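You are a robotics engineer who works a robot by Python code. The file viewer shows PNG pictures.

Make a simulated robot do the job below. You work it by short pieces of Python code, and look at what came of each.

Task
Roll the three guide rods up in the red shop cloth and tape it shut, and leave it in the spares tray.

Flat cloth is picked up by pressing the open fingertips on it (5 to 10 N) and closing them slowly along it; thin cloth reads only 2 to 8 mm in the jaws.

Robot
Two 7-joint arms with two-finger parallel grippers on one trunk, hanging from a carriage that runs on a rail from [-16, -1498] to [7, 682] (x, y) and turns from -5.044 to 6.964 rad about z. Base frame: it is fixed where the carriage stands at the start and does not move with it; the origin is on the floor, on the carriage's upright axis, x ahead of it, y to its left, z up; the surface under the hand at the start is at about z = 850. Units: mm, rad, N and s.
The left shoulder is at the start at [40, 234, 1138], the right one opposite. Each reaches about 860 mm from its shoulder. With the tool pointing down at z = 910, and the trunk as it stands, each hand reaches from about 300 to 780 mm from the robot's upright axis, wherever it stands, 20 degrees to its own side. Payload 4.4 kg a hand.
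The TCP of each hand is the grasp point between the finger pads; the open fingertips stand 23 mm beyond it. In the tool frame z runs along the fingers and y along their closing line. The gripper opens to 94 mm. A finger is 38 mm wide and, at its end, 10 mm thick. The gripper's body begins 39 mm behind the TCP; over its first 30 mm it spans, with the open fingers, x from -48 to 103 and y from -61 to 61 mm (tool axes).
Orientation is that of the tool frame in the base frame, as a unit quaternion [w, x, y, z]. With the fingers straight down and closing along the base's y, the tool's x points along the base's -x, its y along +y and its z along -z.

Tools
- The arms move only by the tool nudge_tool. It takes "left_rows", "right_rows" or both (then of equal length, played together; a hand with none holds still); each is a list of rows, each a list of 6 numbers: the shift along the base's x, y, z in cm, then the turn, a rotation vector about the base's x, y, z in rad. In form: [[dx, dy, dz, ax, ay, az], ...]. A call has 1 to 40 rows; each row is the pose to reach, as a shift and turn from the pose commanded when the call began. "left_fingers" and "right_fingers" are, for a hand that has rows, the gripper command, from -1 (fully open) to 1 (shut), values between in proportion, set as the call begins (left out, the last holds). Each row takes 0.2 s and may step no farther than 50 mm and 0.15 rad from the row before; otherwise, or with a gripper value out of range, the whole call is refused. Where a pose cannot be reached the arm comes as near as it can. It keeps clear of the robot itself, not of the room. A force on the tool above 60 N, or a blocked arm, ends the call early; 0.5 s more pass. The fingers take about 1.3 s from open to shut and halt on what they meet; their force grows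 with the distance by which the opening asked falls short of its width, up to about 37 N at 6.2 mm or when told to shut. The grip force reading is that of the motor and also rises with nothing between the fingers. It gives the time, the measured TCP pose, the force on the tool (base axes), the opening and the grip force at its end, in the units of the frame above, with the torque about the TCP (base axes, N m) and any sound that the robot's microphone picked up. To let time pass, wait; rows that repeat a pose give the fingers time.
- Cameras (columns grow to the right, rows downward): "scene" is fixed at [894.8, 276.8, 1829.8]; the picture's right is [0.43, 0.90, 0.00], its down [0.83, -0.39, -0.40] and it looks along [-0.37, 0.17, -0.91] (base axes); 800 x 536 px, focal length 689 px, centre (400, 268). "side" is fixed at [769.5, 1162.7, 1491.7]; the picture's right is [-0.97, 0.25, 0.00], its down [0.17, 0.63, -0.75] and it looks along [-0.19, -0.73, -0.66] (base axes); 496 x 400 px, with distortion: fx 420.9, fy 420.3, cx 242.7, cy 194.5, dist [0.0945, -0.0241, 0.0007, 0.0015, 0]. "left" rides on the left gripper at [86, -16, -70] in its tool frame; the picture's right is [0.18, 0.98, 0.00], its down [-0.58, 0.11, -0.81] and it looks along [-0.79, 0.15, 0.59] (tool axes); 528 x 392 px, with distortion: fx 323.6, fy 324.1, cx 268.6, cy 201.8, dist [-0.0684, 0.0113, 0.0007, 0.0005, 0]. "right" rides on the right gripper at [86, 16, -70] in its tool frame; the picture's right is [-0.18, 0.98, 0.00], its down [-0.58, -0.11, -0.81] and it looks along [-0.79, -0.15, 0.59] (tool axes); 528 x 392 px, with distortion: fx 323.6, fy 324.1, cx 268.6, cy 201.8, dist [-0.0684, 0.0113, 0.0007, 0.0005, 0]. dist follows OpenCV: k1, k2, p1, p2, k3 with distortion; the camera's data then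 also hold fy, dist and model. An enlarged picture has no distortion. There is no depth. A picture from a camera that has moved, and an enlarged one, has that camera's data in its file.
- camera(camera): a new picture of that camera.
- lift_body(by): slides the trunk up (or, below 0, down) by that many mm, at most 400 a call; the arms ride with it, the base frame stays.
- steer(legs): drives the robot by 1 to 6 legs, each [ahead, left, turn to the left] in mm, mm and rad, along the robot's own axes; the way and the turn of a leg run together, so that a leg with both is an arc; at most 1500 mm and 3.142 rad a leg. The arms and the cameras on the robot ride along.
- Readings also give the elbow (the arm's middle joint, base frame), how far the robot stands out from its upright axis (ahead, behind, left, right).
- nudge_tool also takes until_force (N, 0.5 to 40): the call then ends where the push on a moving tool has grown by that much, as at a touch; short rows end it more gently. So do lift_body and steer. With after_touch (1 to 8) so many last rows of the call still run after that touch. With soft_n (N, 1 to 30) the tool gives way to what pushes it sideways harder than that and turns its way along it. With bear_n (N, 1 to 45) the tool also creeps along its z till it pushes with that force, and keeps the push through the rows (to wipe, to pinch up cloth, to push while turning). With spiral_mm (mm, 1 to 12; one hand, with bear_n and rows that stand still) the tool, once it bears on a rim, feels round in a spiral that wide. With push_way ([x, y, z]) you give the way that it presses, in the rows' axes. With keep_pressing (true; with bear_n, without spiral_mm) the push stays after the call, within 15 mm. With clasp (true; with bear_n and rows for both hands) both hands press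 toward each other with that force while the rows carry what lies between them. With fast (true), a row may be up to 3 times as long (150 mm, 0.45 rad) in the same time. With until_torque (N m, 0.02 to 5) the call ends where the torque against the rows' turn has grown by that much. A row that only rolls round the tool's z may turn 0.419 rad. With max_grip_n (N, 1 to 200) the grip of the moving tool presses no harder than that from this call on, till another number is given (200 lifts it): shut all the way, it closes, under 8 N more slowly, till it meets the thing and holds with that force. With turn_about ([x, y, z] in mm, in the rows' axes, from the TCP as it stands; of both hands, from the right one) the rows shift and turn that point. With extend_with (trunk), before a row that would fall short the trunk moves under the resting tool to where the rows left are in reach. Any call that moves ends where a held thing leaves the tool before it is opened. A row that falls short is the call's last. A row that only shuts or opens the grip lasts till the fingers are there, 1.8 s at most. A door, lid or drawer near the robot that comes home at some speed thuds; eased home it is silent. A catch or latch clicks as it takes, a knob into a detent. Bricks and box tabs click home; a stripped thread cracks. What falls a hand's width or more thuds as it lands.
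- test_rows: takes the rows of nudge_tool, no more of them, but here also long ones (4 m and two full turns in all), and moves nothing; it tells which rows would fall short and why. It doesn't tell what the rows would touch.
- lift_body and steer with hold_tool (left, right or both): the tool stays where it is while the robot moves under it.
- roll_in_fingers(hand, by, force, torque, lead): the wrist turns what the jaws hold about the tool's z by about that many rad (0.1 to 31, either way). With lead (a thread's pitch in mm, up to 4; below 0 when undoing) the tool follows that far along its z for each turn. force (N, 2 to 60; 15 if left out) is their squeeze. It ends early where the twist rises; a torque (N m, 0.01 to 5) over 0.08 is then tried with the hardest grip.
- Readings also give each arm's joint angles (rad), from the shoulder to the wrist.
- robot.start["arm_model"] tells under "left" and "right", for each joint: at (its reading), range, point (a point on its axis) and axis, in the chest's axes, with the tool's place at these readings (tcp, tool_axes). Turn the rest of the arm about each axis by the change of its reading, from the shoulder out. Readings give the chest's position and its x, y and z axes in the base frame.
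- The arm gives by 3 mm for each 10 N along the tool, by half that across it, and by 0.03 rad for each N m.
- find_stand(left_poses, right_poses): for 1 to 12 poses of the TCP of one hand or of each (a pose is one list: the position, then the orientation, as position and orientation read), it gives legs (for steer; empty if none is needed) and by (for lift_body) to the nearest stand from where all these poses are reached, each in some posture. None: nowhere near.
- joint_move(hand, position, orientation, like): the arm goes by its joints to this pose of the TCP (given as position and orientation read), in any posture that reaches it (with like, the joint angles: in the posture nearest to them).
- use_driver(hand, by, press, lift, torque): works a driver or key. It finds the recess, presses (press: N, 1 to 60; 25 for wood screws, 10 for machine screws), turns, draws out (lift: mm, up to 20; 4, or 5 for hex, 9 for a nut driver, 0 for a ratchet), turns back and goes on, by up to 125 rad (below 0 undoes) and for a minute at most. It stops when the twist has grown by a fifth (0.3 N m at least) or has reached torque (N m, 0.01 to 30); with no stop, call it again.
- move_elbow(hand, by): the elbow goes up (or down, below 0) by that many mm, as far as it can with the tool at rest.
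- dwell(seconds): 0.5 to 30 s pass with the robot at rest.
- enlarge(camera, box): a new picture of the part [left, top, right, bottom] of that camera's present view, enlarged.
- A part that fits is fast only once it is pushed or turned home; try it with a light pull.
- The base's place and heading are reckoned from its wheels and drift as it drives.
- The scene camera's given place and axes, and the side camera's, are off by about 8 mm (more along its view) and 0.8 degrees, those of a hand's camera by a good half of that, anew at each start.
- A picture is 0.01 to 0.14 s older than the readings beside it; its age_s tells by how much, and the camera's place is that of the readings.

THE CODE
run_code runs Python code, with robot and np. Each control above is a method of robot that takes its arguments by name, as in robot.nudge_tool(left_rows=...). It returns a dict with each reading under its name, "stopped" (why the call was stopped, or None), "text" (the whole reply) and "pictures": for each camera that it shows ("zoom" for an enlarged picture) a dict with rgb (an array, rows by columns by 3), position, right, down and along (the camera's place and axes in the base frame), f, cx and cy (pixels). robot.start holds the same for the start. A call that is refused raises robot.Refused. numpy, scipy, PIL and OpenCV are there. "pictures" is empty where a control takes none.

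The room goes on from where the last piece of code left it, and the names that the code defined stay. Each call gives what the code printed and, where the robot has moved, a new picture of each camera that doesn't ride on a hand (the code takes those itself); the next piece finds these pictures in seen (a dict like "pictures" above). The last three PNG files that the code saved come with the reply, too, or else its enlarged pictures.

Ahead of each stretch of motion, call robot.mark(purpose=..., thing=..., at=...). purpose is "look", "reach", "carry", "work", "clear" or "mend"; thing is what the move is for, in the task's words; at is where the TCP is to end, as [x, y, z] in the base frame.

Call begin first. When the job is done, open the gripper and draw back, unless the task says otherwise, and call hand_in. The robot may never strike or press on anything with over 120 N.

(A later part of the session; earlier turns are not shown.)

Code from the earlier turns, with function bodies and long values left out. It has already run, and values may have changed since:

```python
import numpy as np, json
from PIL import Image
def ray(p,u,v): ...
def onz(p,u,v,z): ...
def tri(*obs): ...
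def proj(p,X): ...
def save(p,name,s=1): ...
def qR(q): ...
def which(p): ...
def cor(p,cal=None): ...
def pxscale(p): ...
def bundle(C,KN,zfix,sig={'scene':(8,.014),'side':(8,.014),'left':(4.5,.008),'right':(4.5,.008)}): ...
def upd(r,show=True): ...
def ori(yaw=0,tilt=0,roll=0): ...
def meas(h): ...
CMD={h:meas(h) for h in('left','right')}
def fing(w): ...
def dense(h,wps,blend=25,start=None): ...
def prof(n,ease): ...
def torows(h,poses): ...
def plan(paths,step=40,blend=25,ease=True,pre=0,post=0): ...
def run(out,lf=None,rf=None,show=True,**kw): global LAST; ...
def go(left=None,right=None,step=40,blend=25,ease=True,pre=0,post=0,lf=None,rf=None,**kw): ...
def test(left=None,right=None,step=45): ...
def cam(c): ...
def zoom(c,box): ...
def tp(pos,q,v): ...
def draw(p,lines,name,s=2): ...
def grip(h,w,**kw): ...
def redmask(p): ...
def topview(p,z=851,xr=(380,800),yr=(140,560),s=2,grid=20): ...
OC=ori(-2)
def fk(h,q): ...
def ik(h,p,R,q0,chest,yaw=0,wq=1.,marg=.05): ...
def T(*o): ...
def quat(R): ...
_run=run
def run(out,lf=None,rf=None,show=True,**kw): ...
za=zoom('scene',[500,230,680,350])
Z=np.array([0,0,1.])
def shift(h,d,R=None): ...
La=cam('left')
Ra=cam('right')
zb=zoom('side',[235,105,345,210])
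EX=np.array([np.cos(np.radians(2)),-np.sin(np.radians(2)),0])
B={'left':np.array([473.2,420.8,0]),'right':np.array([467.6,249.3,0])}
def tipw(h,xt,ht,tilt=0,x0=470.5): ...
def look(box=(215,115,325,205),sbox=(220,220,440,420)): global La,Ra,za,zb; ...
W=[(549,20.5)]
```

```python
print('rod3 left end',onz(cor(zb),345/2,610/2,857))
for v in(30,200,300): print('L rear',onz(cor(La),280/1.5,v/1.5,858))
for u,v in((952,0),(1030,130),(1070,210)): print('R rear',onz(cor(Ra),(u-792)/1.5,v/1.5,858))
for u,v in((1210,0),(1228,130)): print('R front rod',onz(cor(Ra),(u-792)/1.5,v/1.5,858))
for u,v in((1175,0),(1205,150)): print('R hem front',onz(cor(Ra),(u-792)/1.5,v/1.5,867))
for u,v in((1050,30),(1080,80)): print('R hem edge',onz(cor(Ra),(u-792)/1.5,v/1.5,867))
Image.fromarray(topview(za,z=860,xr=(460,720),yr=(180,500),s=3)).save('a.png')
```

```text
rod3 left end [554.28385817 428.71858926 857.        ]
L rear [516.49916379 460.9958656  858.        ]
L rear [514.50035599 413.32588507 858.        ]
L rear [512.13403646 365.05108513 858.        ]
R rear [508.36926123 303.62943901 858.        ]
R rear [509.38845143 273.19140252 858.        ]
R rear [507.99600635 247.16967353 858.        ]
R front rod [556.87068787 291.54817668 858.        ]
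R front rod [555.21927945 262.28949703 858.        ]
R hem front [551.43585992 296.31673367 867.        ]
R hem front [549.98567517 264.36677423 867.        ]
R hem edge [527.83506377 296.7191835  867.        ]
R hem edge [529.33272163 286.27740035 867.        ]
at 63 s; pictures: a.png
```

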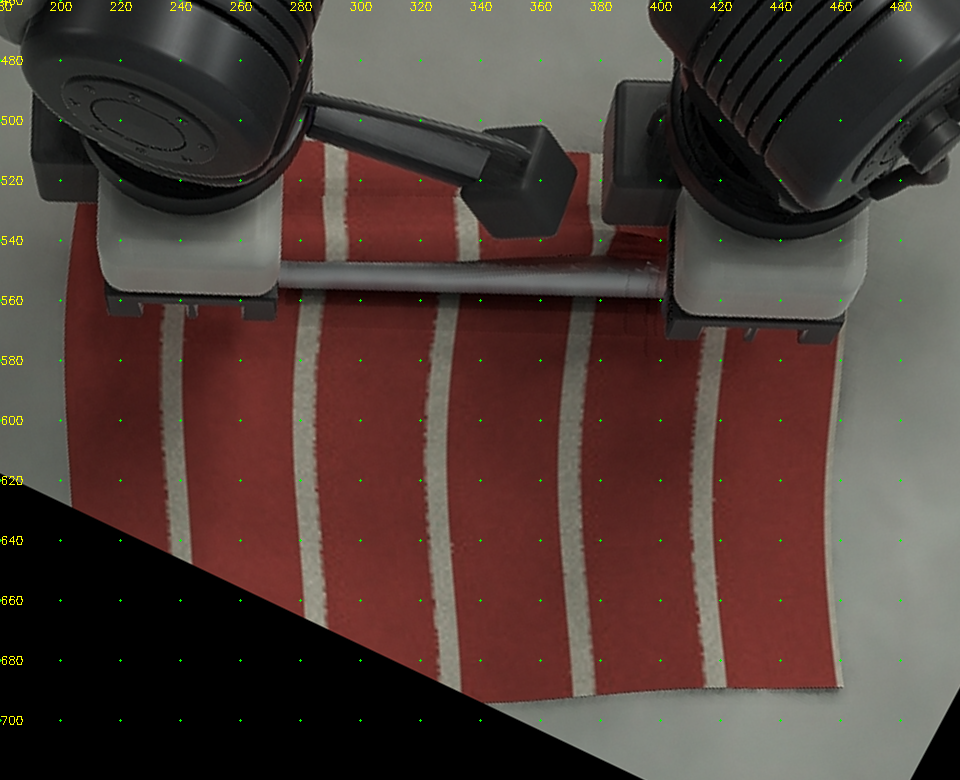

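```python
robot.mark(purpose='work',thing='roll the rods up in the red shop cloth',at=[560,417,889])
def both(W,**kw): return go(left=[tipw('left',*w) for w in W],right=[tipw('right',*w) for w in W],**kw)
both([(547,29),(510,28),(507,17.5)],step=18,blend=8)
go(left=shift('left',[0,0,-1.5]),right=shift('right',[0,0,-1.5]),post=3,bear_n=4)
go(left=shift('left',EX*50),right=shift('right',EX*50),step=6,ease=False,bear_n=4)
look()
```

```text
t 64.3 stopped stopped in row 5 (left hand): the force on the tool passed its limit at 100 N (the readings are from after the stop); the commanded pose is now the measured one
  left [512.4, 418.1, 894.1] [0.009, 0.72, 0.694, 0.004] F [0.6, 0.1, -0.8] T [0.02, 0.01, -0.01] open 22.0 g 0.1
  right [503.0, 246.8, 890.3] [0.0, 0.72, 0.694, 0.0] F [0.8, 0.3, 0.0] T [-0.03, 0.01, 0.04] open 22.0 g 0.0
  >> ["left joints allow a turn about the tool's z of: [2.269, -3.665]", "right joints allow a turn about the tool's z of: [3.491, -2.793]", 'stops so far: 1, the hardest at 100 N']
t 65.4 stopped None
  left [510.9, 418.2, 885.6] [0.008, 0.72, 0.694, 0.003] F [0.3, 0.2, 0.6] T [-0.02, 0.03, -0.03] open 22.0 g 0.1
  right [502.4, 247.7, 888.3] [0.0, 0.72, 0.694, 0.003] F [-0.3, -0.1, 4.4] T [0.09, -0.06, 0.01] open 21.9 g 0.2
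  >> ["left joints allow a turn about the tool's z of: [2.269, -3.665]", "right joints allow a turn about the tool's z of: [3.491, -2.793]", 'stops so far: 1, the hardest at 100 N']
t 67.7 stopped None
  left [560.7, 416.7, 874.6] [0.008, 0.72, 0.694, 0.003] F [-0.6, -0.3, 0.7] T [0.02, 0.04, 0.02] open 22.0 g 0.1
  right [550.4, 246.8, 881.0] [0.0, 0.72, 0.694, 0.0] F [-0.4, -0.2, 0.6] T [0.0, 0.02, -0.04] open 22.1 g 0.9
  >> ["left joints allow a turn about the tool's z of: [2.269, -3.665]", "right joints allow a turn about the tool's z of: [3.665, -2.618]", 'stops so far: 1, the hardest at 100 N']
at 68 s; hardest force stop 100 N; pictures: scene, side, a.png, b.png, c.png
```

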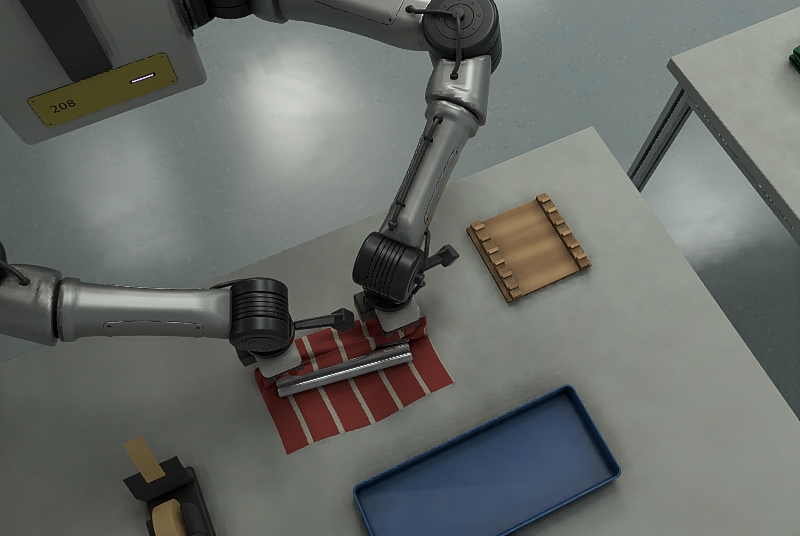

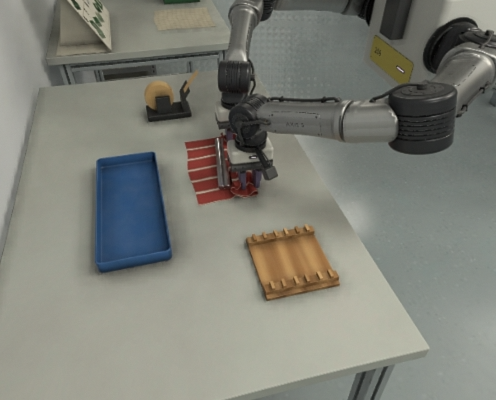

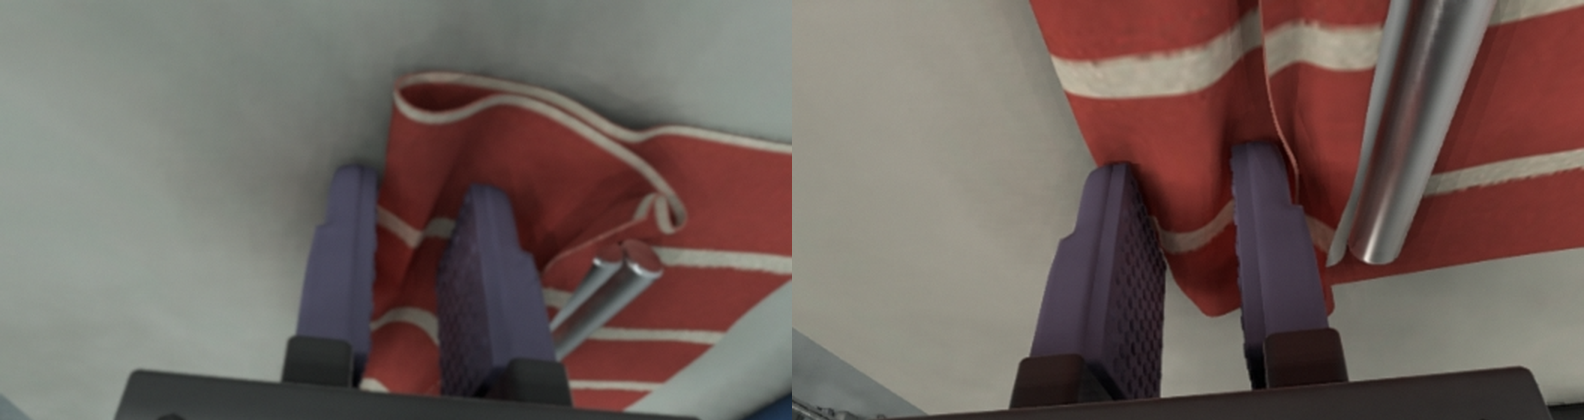

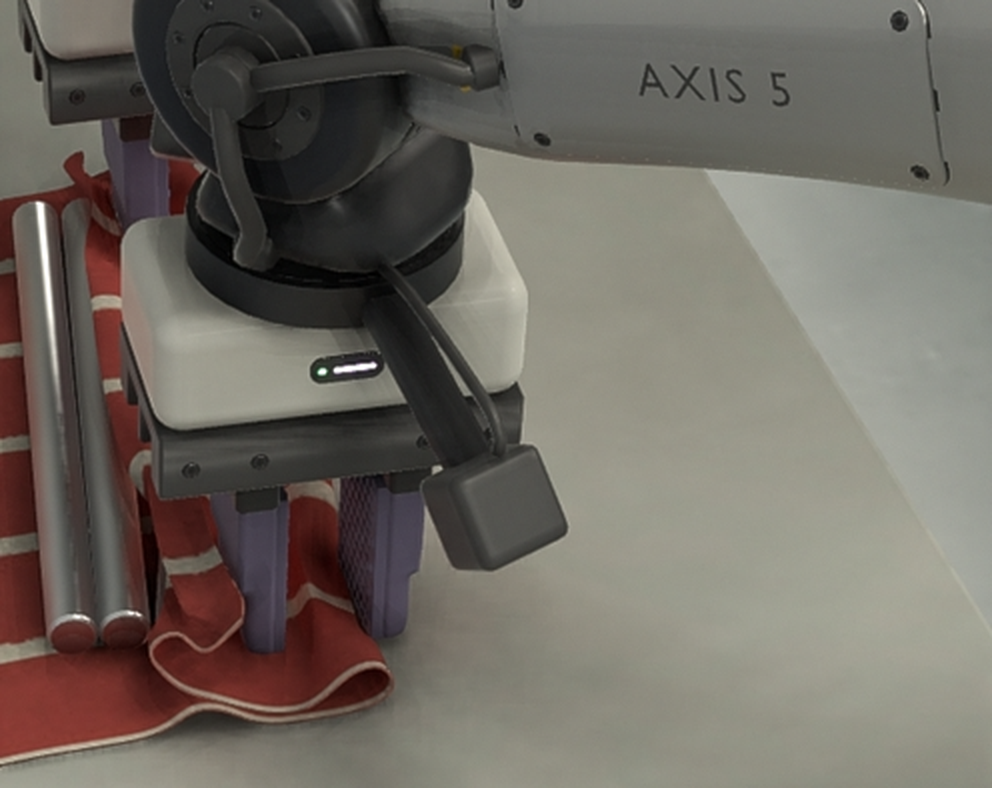

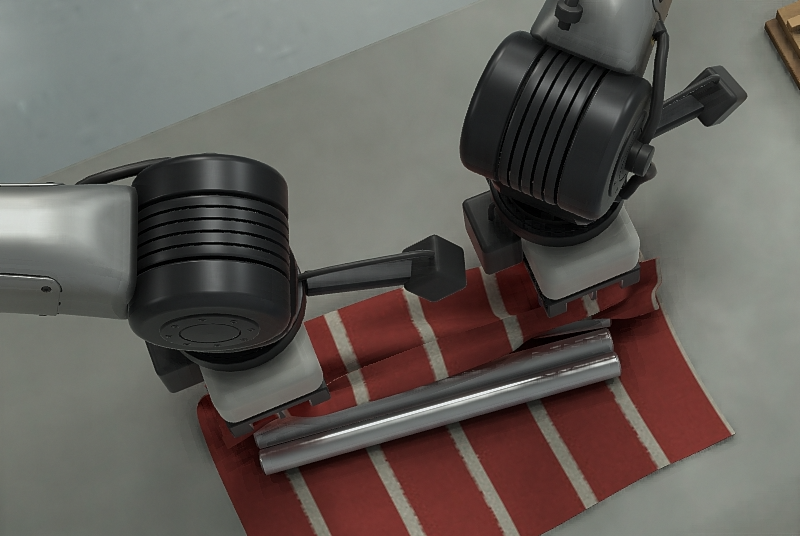

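```python
print(LAST['text'][-500:])
za=zoom('scene',[235,290,465,465]);zb=zoom('side',[180,125,280,210])
Image.fromarray(topview(za,z=857,xr=(480,720),yr=(170,500),s=3.5)).save('a.png');save(zb,'b.png',2)
Rz=zoom('right',[130,0,500,275]);save(Rz,'c.png',2)
```

```text
[1.731, -0.014, -1.937, 1.269, -1.297, 1.274, -0.326]
right_elbow: [409.1, -36.7, 1129.7]
left joints allow a turn about the tool's z of: [2.269, -3.665]
right joints allow a turn about the tool's z of: [3.665, -2.618]
trunk travel left (down, up): [-218.0, 552.0]
robot x, y, heading: [0.5, 165.0, -0.002]
stands out: [612.0, 94.0, 554.0, 299.0]
chest position: [0.6, 164.8, 1080.9]
chest axes: [[1.0, -0.0022, 0.0001], [0.0022, 1.0, 0.0], [-0.0001, 0.0, 1.0]]
stops so far: 1, the hardest at 100 N
at 68 s; pictures: a.png, b.png, c.png
```

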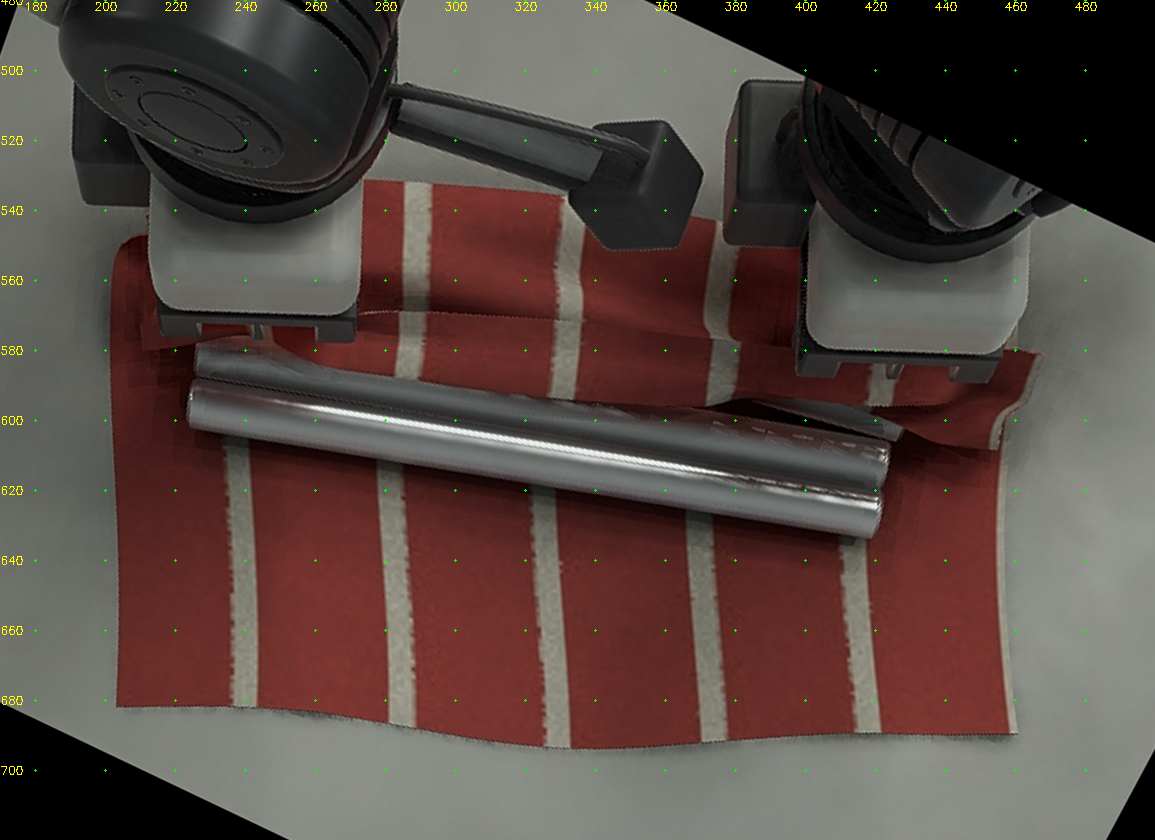

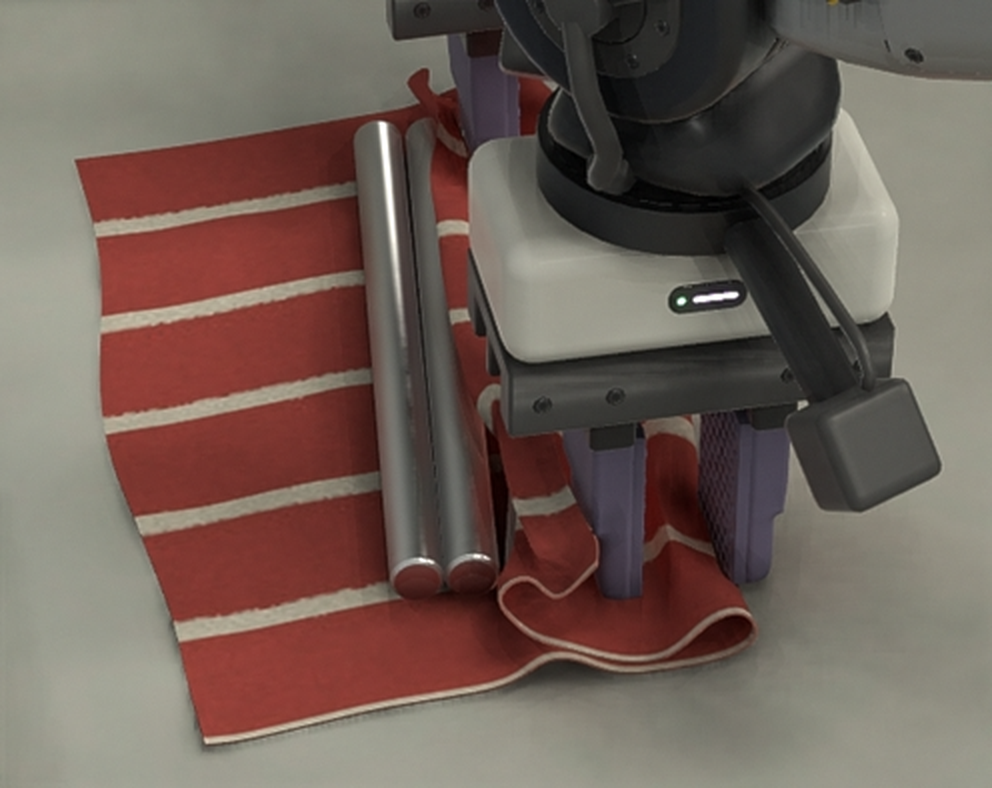

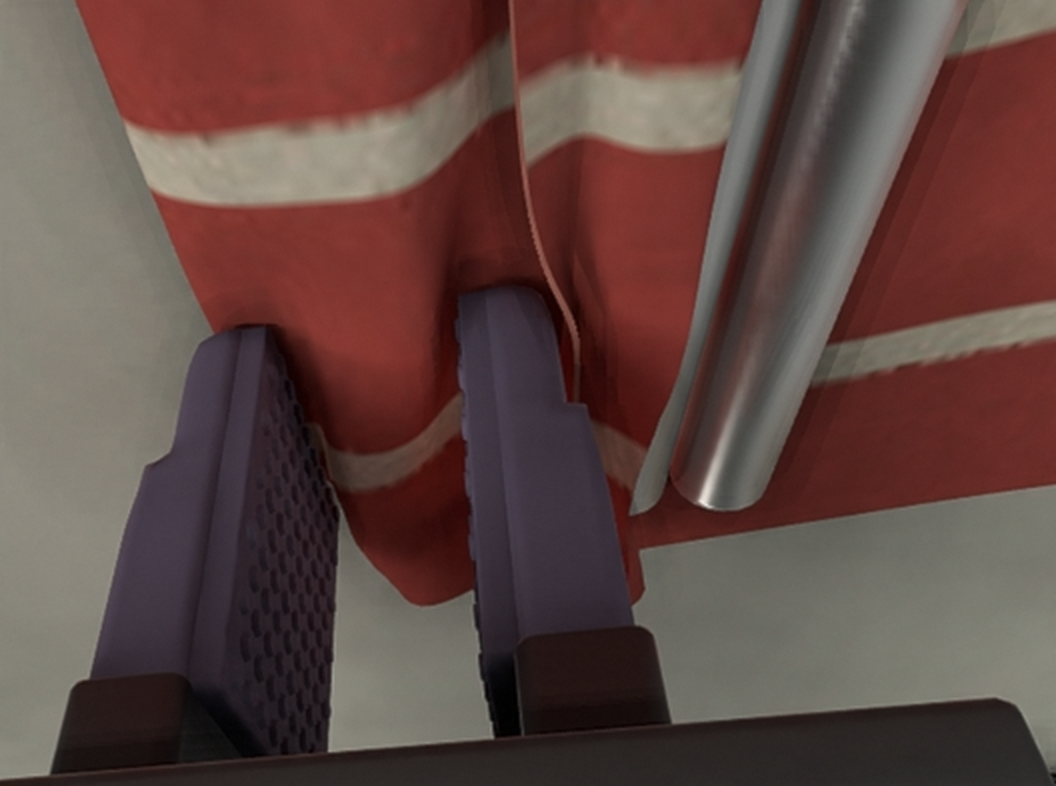

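```python
_run2=run
def run(out,lf=None,rf=None,show=True,**kw):
    r=_run(out,lf,rf,False,**kw)
    if show:
        print('t',r['clock'],'stopped:',r['stopped'])
        for h in out: print('  ',h,r[h+'_position'],'cmd',CMD[h][0].round(1),'F',r[h+'_contact_force'],'T',r[h+'_wrist_torque'],'open',r[h+'_opening'],'g',r[h+'_gripper_force'])
        ex=[l for l in r['text'].split('\n') if not any(l.startswith(k) for k in('clock','left_','right_','trunk travel','robot x','stands out','chest ','stopped','stops so far')) and 'joints allow' not in l]
        if ex: print('  >>',ex)
    if 'out of reach' in r['text'] or (r['stopped'] and 'as much as was asked' not in r['stopped']):
        for h in out: CMD[h]=meas(h)
        raise RuntimeError('stopped or short: '+r['text'][-400:])
    return r
robot.mark(purpose='mend',thing='red shop cloth',at=[560,417,925])
for h in CMD: CMD[h]=meas(h)
go(left=[([560,417,925],OC)],right=[([550,247,925],OC)],step=14)
def look(box=(180,115,300,212),sbox=(215,255,470,465),z=857,xr=(480,720),yr=(170,500),s=3.5):
    global La,Ra,zb,za
    La=cam('left');Ra=cam('right');zb=zoom('side',box);za=zoom('scene',sbox)
    Image.fromarray(np.hstack([np.array(Image.fromarray(La['rgb'].astype('uint8')).resize((792,588),Image.LANCZOS))[:420],np.array(Image.fromarray(Ra['rgb'].astype('uint8')).resize((792,588),Image.LANCZOS))[:420]])).save('a.png')
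    save(zb,'b.png',2);Image.fromarray(topview(za,z=z,xr=xr,yr=yr,s=s)).save('c.png')
look()
```

```text
t 69.5 stopped: None
   left [560.5, 417.4, 924.8] cmd [560. 417. 925.] F [-0.4, 0.2, -0.7] T [0.0, -0.02, 0.0] open 24.3 g 0.0
   right [551.1, 245.7, 923.6] cmd [550. 247. 925.] F [-0.4, -0.6, 0.2] T [0.03, -0.02, 0.01] open 22.0 g 0.0
at 70 s; pictures: scene, side, a.png, b.png, c.png
```

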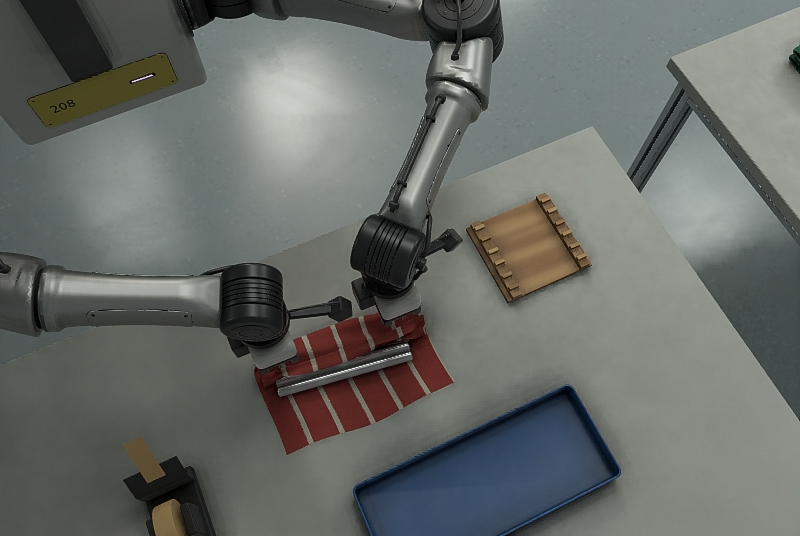

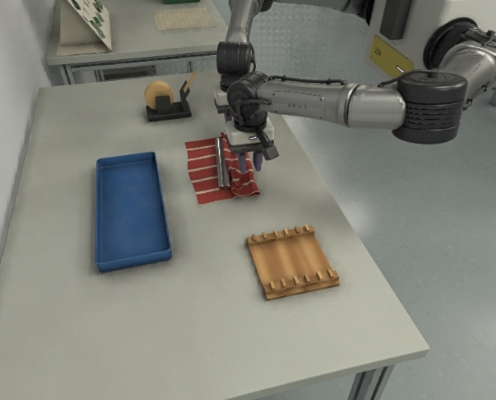

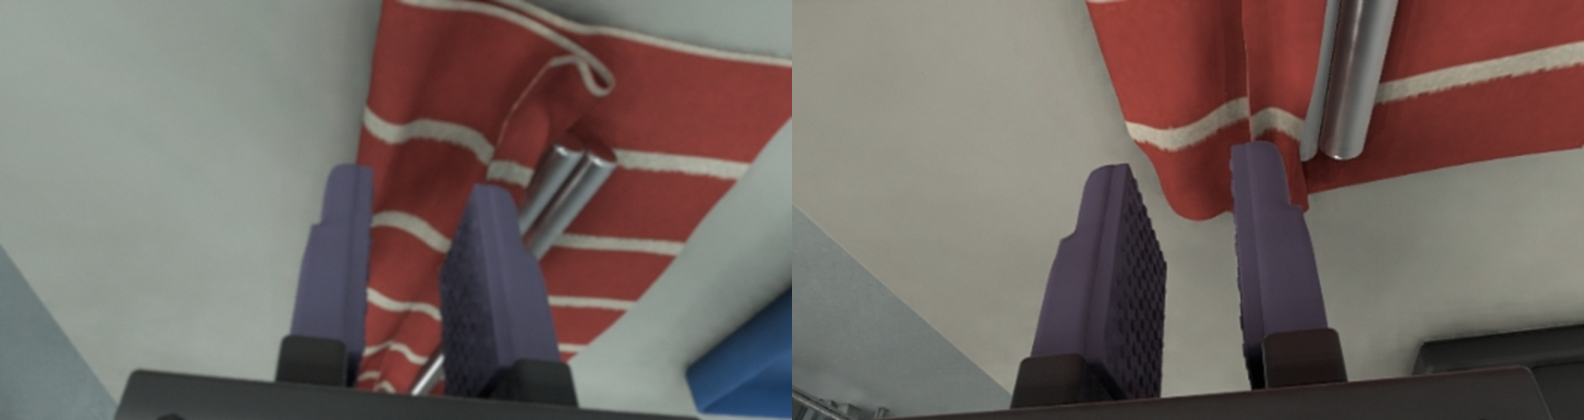

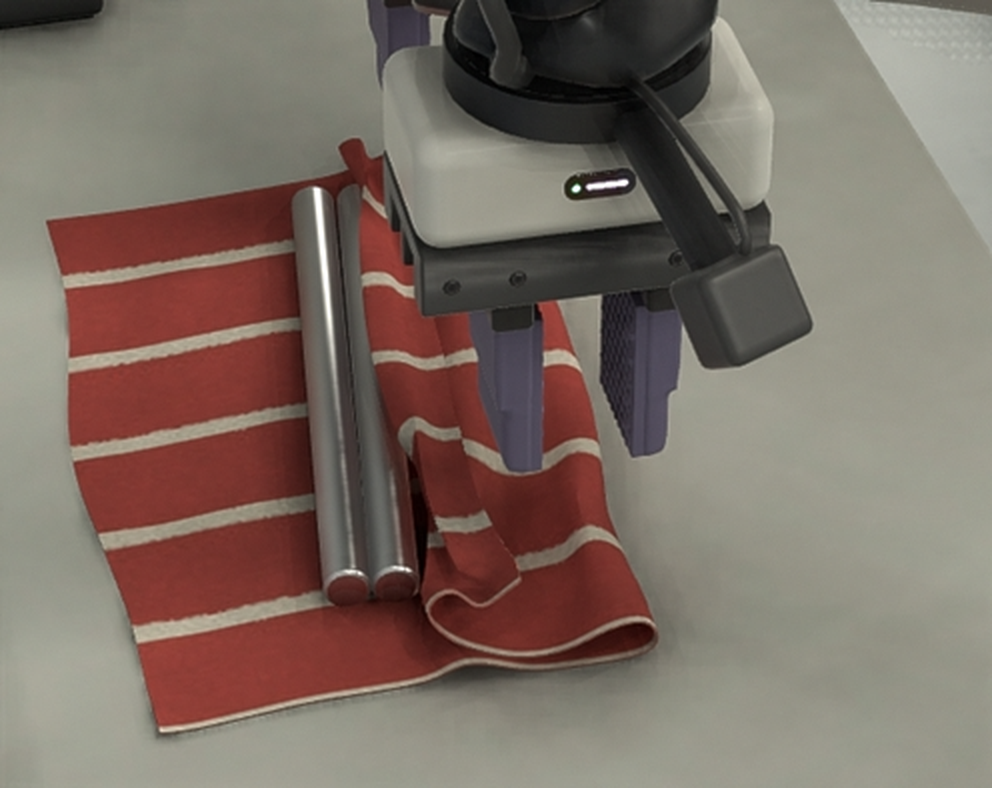

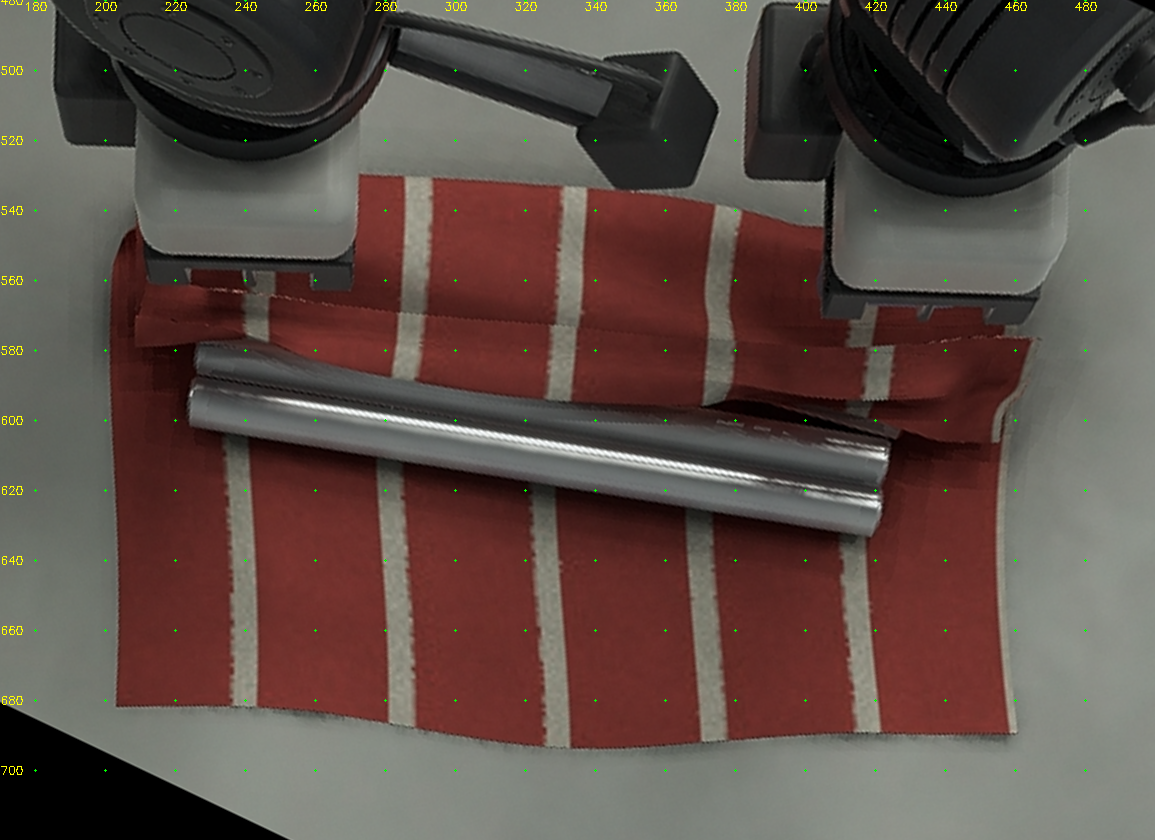

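```python
Rz=zoom('right',[170,0,400,170]);Lz=zoom('left',[220,0,450,170]);Sz=zoom('scene',[245,325,375,412])
save(Rz,'a.png',2);save(Lz,'b.png',2);save(Sz,'c.png',1.3)
```

```text
at 70 s; pictures: a.png, b.png, c.png
```

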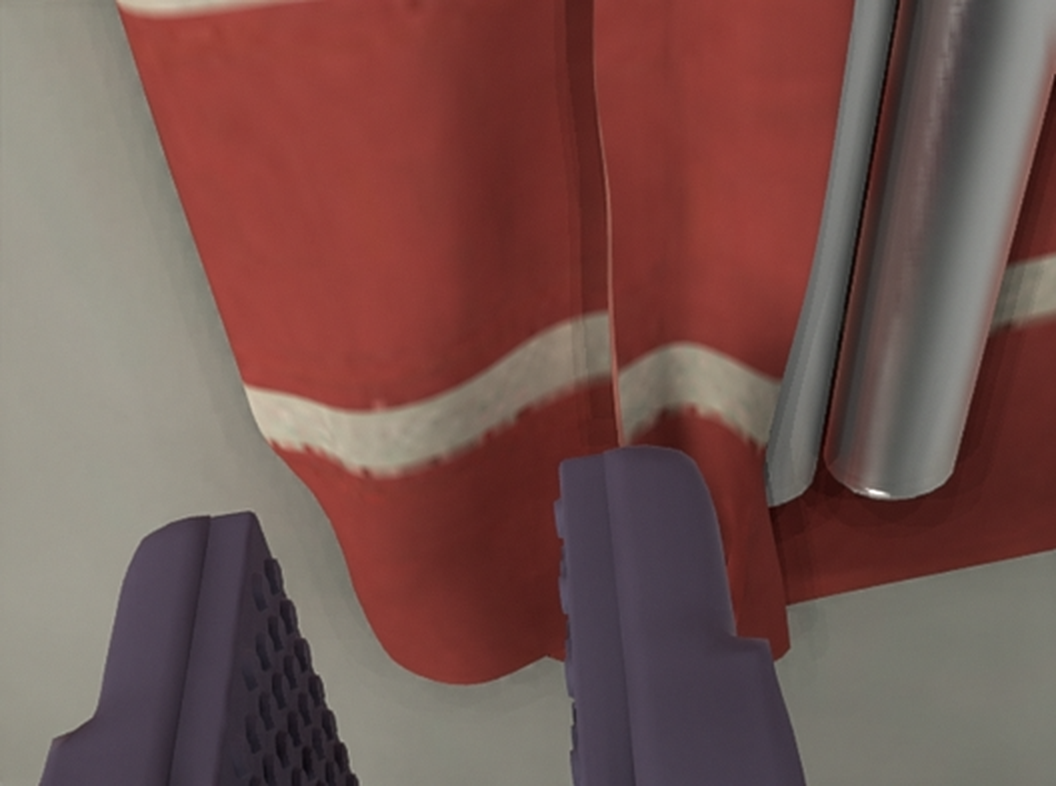

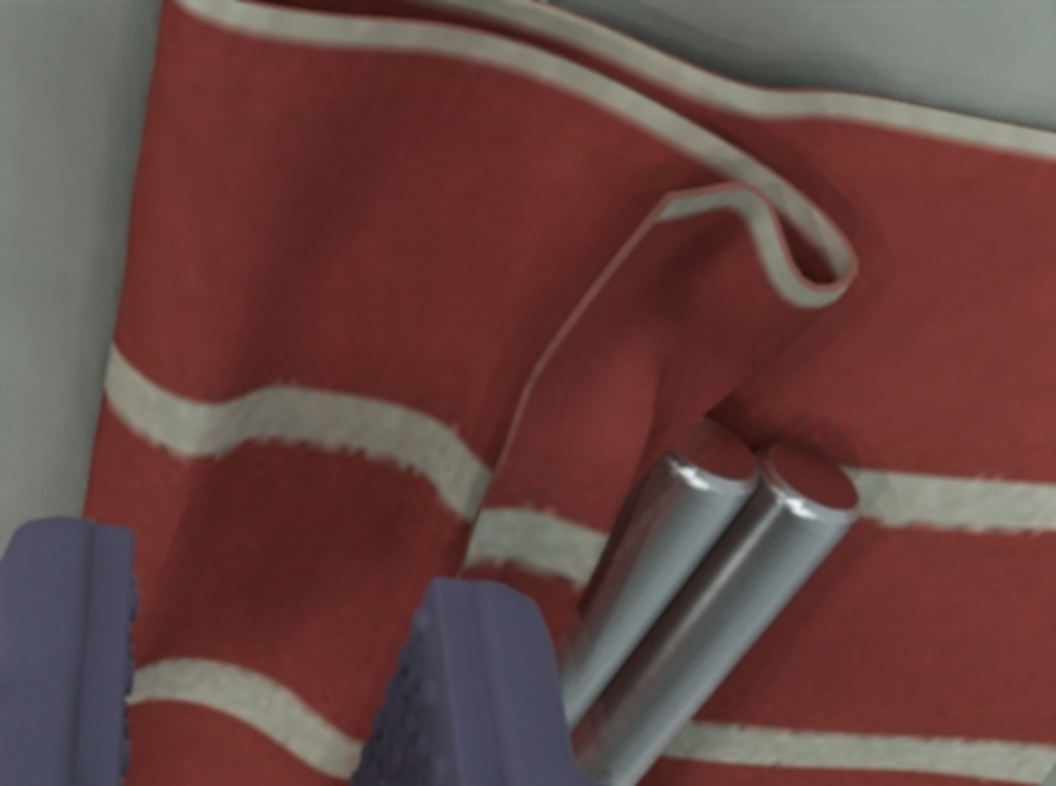

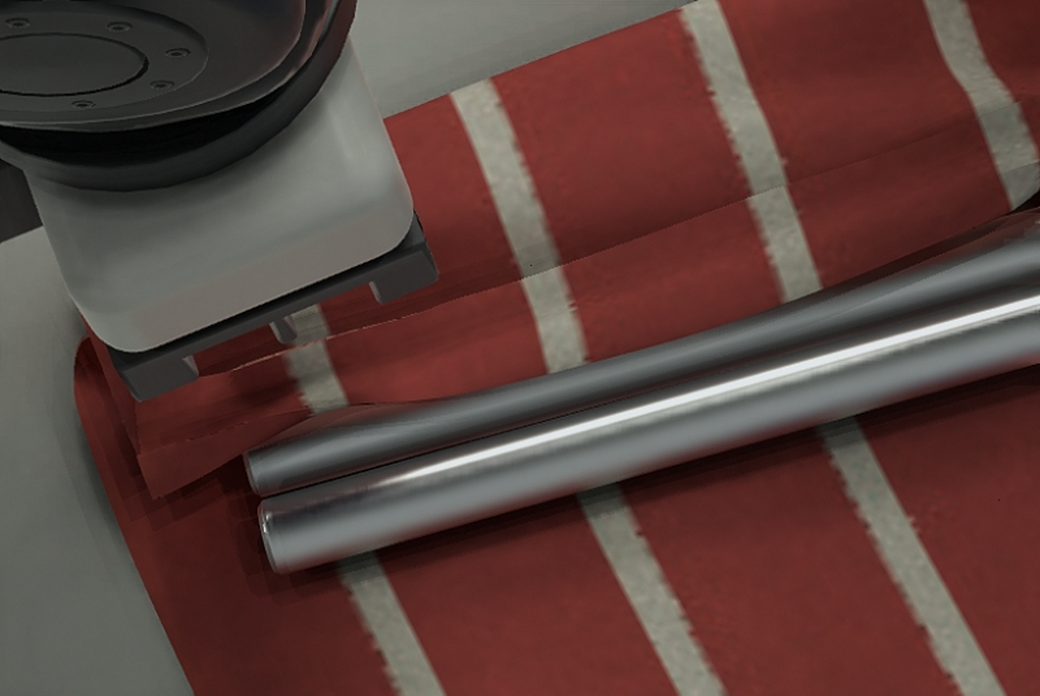

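```python
Dz=zoom('side',[215,165,265,205]);Dr=zoom('side',[200,120,250,160]);Sl=zoom('scene',[375,300,465,360])
print('L loop',T((Lz,825/2,298/2),(zb,437/2,595/2)))
print('L corner',T((Lz,668/2,195/2),(zb,521/2,580/2)))
print('L valley',T((Lz,745/2,186/2),(zb,478/2,606/2)))
print('R loop',T((Sz,160/1.3,497/1.3),(zb,345/2,145/2)),T((Sz,160/1.3,497/1.3),(Rz,788/2,650/2)))
print('R hem edge@stripe',T((Sz,308/1.3,344/1.3),(Rz,620/2,410/2)))
print('R hem front@stripe',T((Sz,330/1.3,408/1.3),(Rz,772/2,415/2)))
save(Dz,'a.png',2);save(Dr,'b.png',2);save(Sl,'c.png')
```

```text
L loop (array([607.7, 448.9, 875. ]), [1.1, 1.1])
L corner (array([586.4, 459.7, 884.5]), [1.1, 1.1])
L valley (array([597.3, 456. , 873.8]), [0.4, 0.4])
R loop (array([581.6, 210.7, 868.2]), [1.0, 1.0]) (array([583.5, 210.9, 870.8]), [0.1, 0.1])
R hem edge@stripe (array([568.6, 245. , 869.6]), [0.4, 0.4])
R hem front@stripe (array([582.7, 244.4, 874.1]), [0.3, 0.3])
at 70 s; pictures: a.png, b.png, c.png
```

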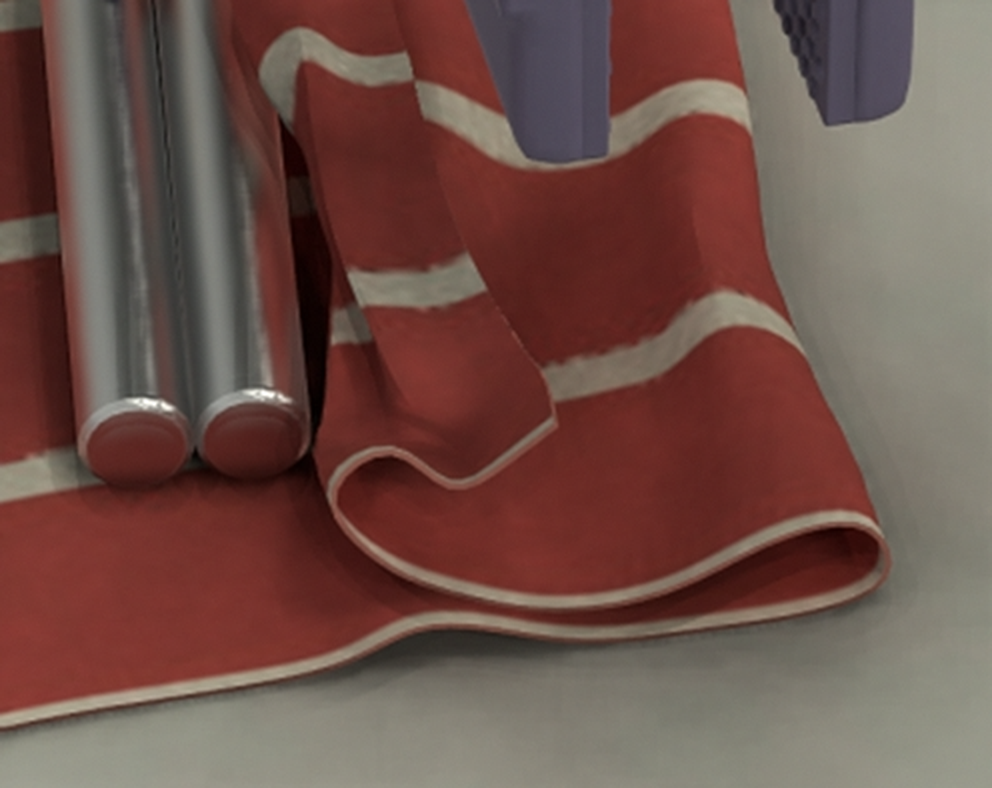

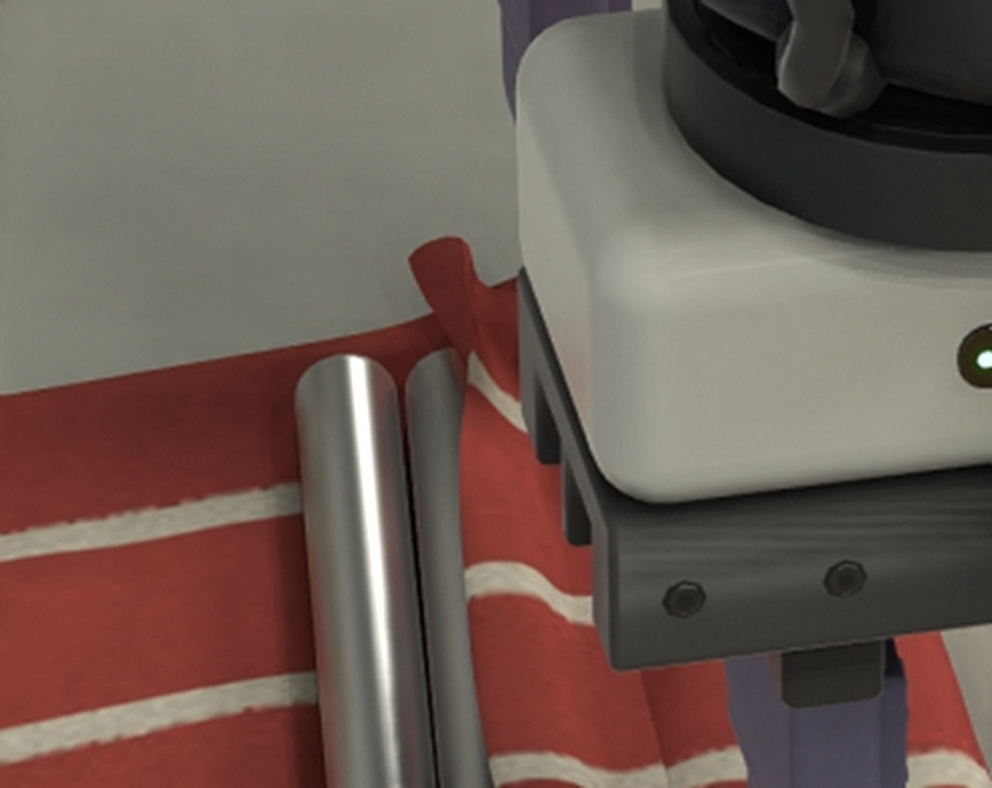

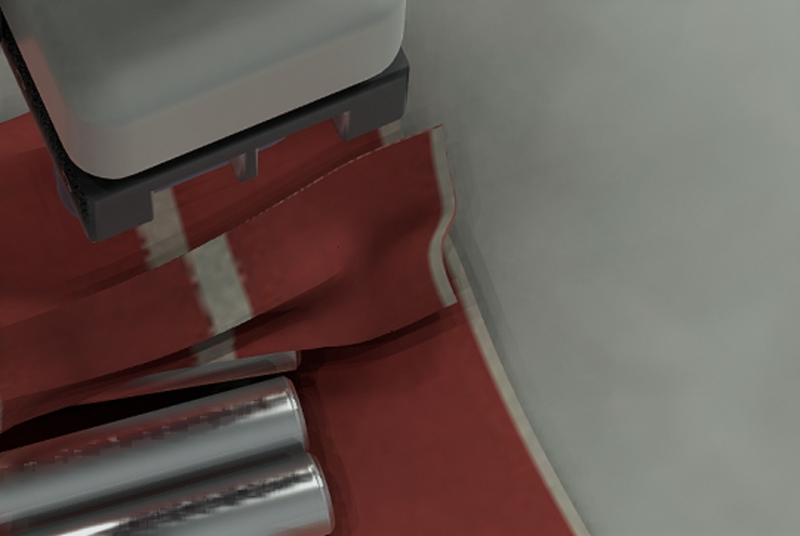

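```python
robot.mark(purpose='mend',thing='hem corners of the red shop cloth',at=[600,453,887])
go(left=[([600,453,915],OC)],right=[([576,204,903],OC)],step=25,lf=38,rf=30)
look()
print('R fingers in cam',[ (proj(cor(Ra),np.array([576+dx,223,857]))*1.5+[792,0]).round() for dx in(-15,15)])
Rz=zoom('right',[170,40,400,210]);draw(Rz,[[[561,223,857],[561,185,857]],[[591,223,857],[591,185,857]],[[561,223,857],[591,223,857]],[[561,223,870],[591,223,870]]],'b.png')
```

```text
t 70.8 stopped: None
   left [600.2, 452.3, 915.1] cmd [600. 453. 915.] F [0.7, -0.3, -0.2] T [-0.01, -0.02, -0.02] open 38.2 g 0.1
   right [577.9, 204.1, 902.4] cmd [576. 204. 903.] F [-0.2, -1.4, 0.1] T [-0.02, 0.05, 0.01] open 29.8 g 0.1
R fingers in cam [array([1122.,  117.]), array([1237.,   93.])]
at 71 s; pictures: scene, side, a.png, c.png, b.png
```

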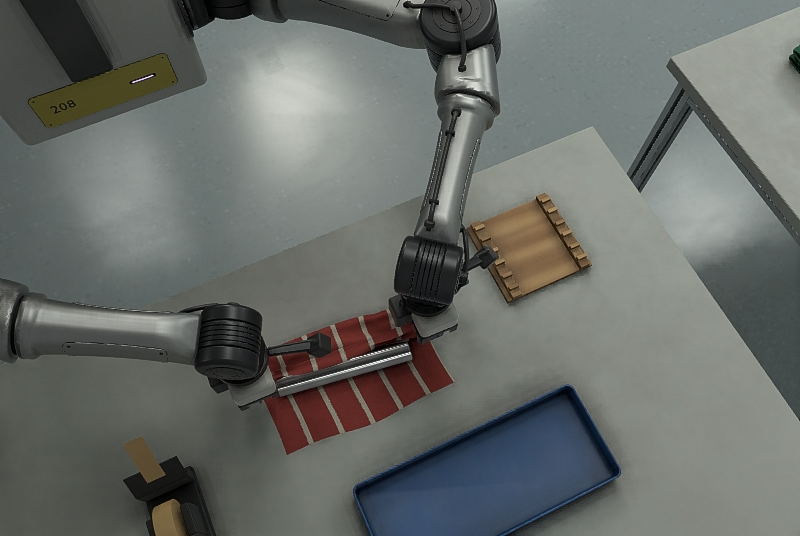

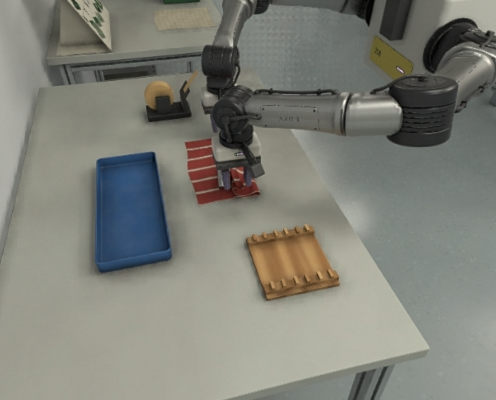

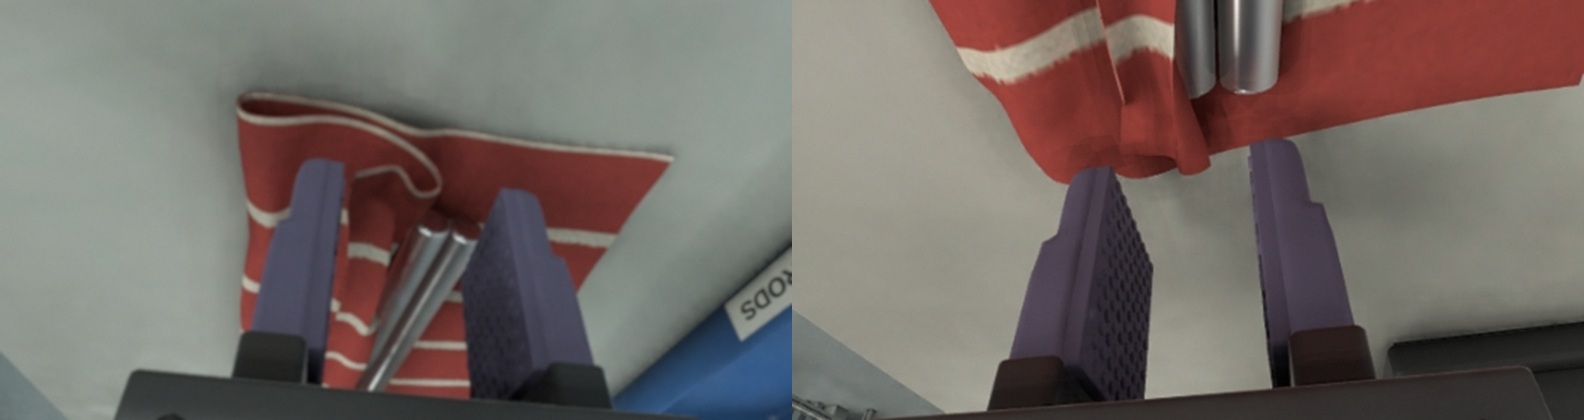

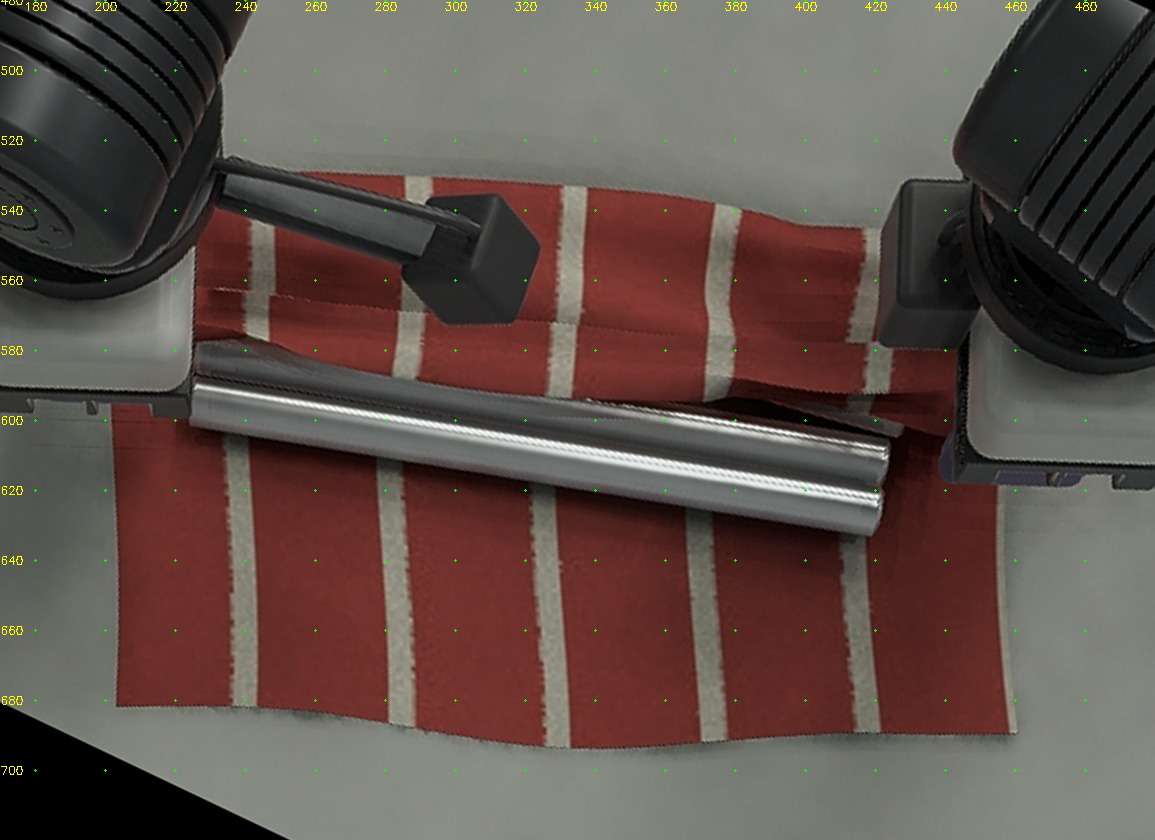

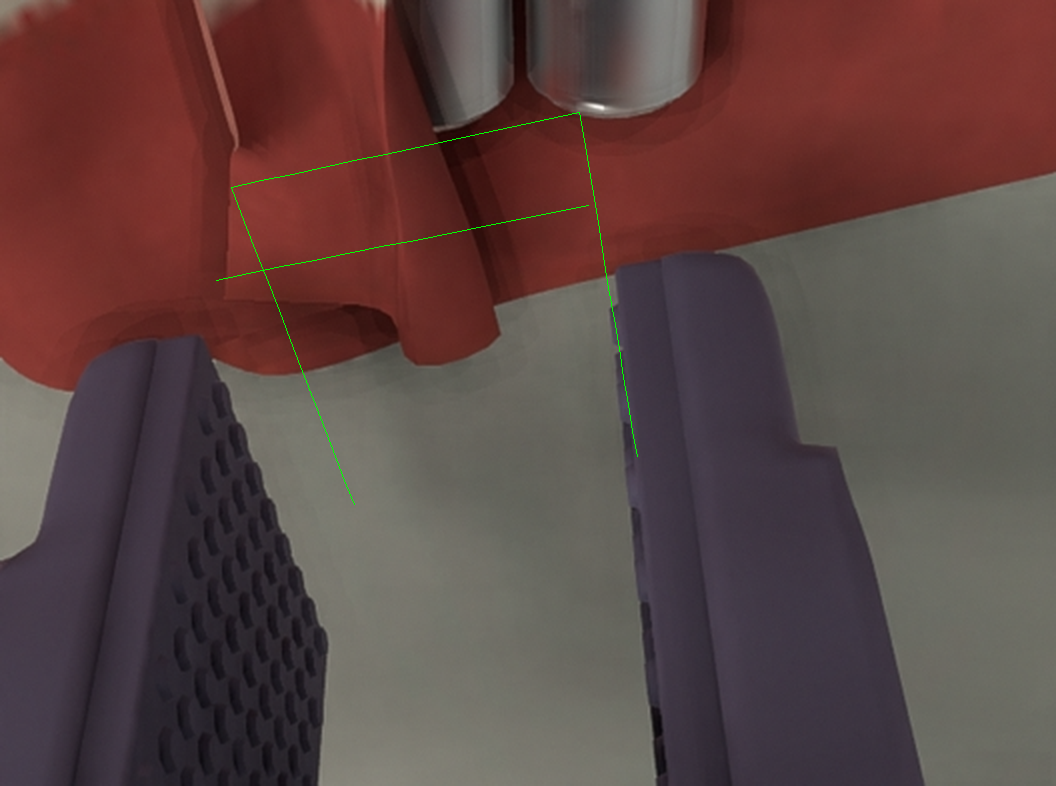

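```python
print('rod ends (top edge) right',onz(cor(Rz),615/2,117/2,863.5),onz(cor(Rz),445/2,129/2,863.5),' left',onz(cor(La),432/1.5,232/1.5,863.5),onz(cor(La),463/1.5,237/1.5,863.5))
print('finger end',onz(cor(Rz),617/2,270/2,879.4),onz(cor(La),343/1.5,163/1.5,892))
go(left=[([599,452,888],OC)],right=[([573.5,203,882],OC)],step=4,ease=False,until_force=3)
look()
```

```text
rod ends (top edge) right [593.86870299 225.75996655 863.5       ] [580.8795206  227.71624935 863.5       ]  left [613.31403362 421.15246268 863.5       ] [624.79660878 420.38296015 863.5       ]
finger end [592.63556055 223.48440648 879.4       ] [581.49453815 468.78501947 892.        ]
t 72.5 stopped: None
   left [599.4, 450.4, 889.1] cmd [599. 452. 888.] F [0.1, -0.4, 1.0] T [0.02, 0.03, -0.03] open 38.2 g 0.0
   right [575.3, 202.0, 881.0] cmd [573.5 203.  882. ] F [-0.1, 0.0, 0.7] T [-0.03, -0.02, -0.04] open 29.8 g 0.0
at 73 s; pictures: scene, side, a.png, b.png, c.png
```

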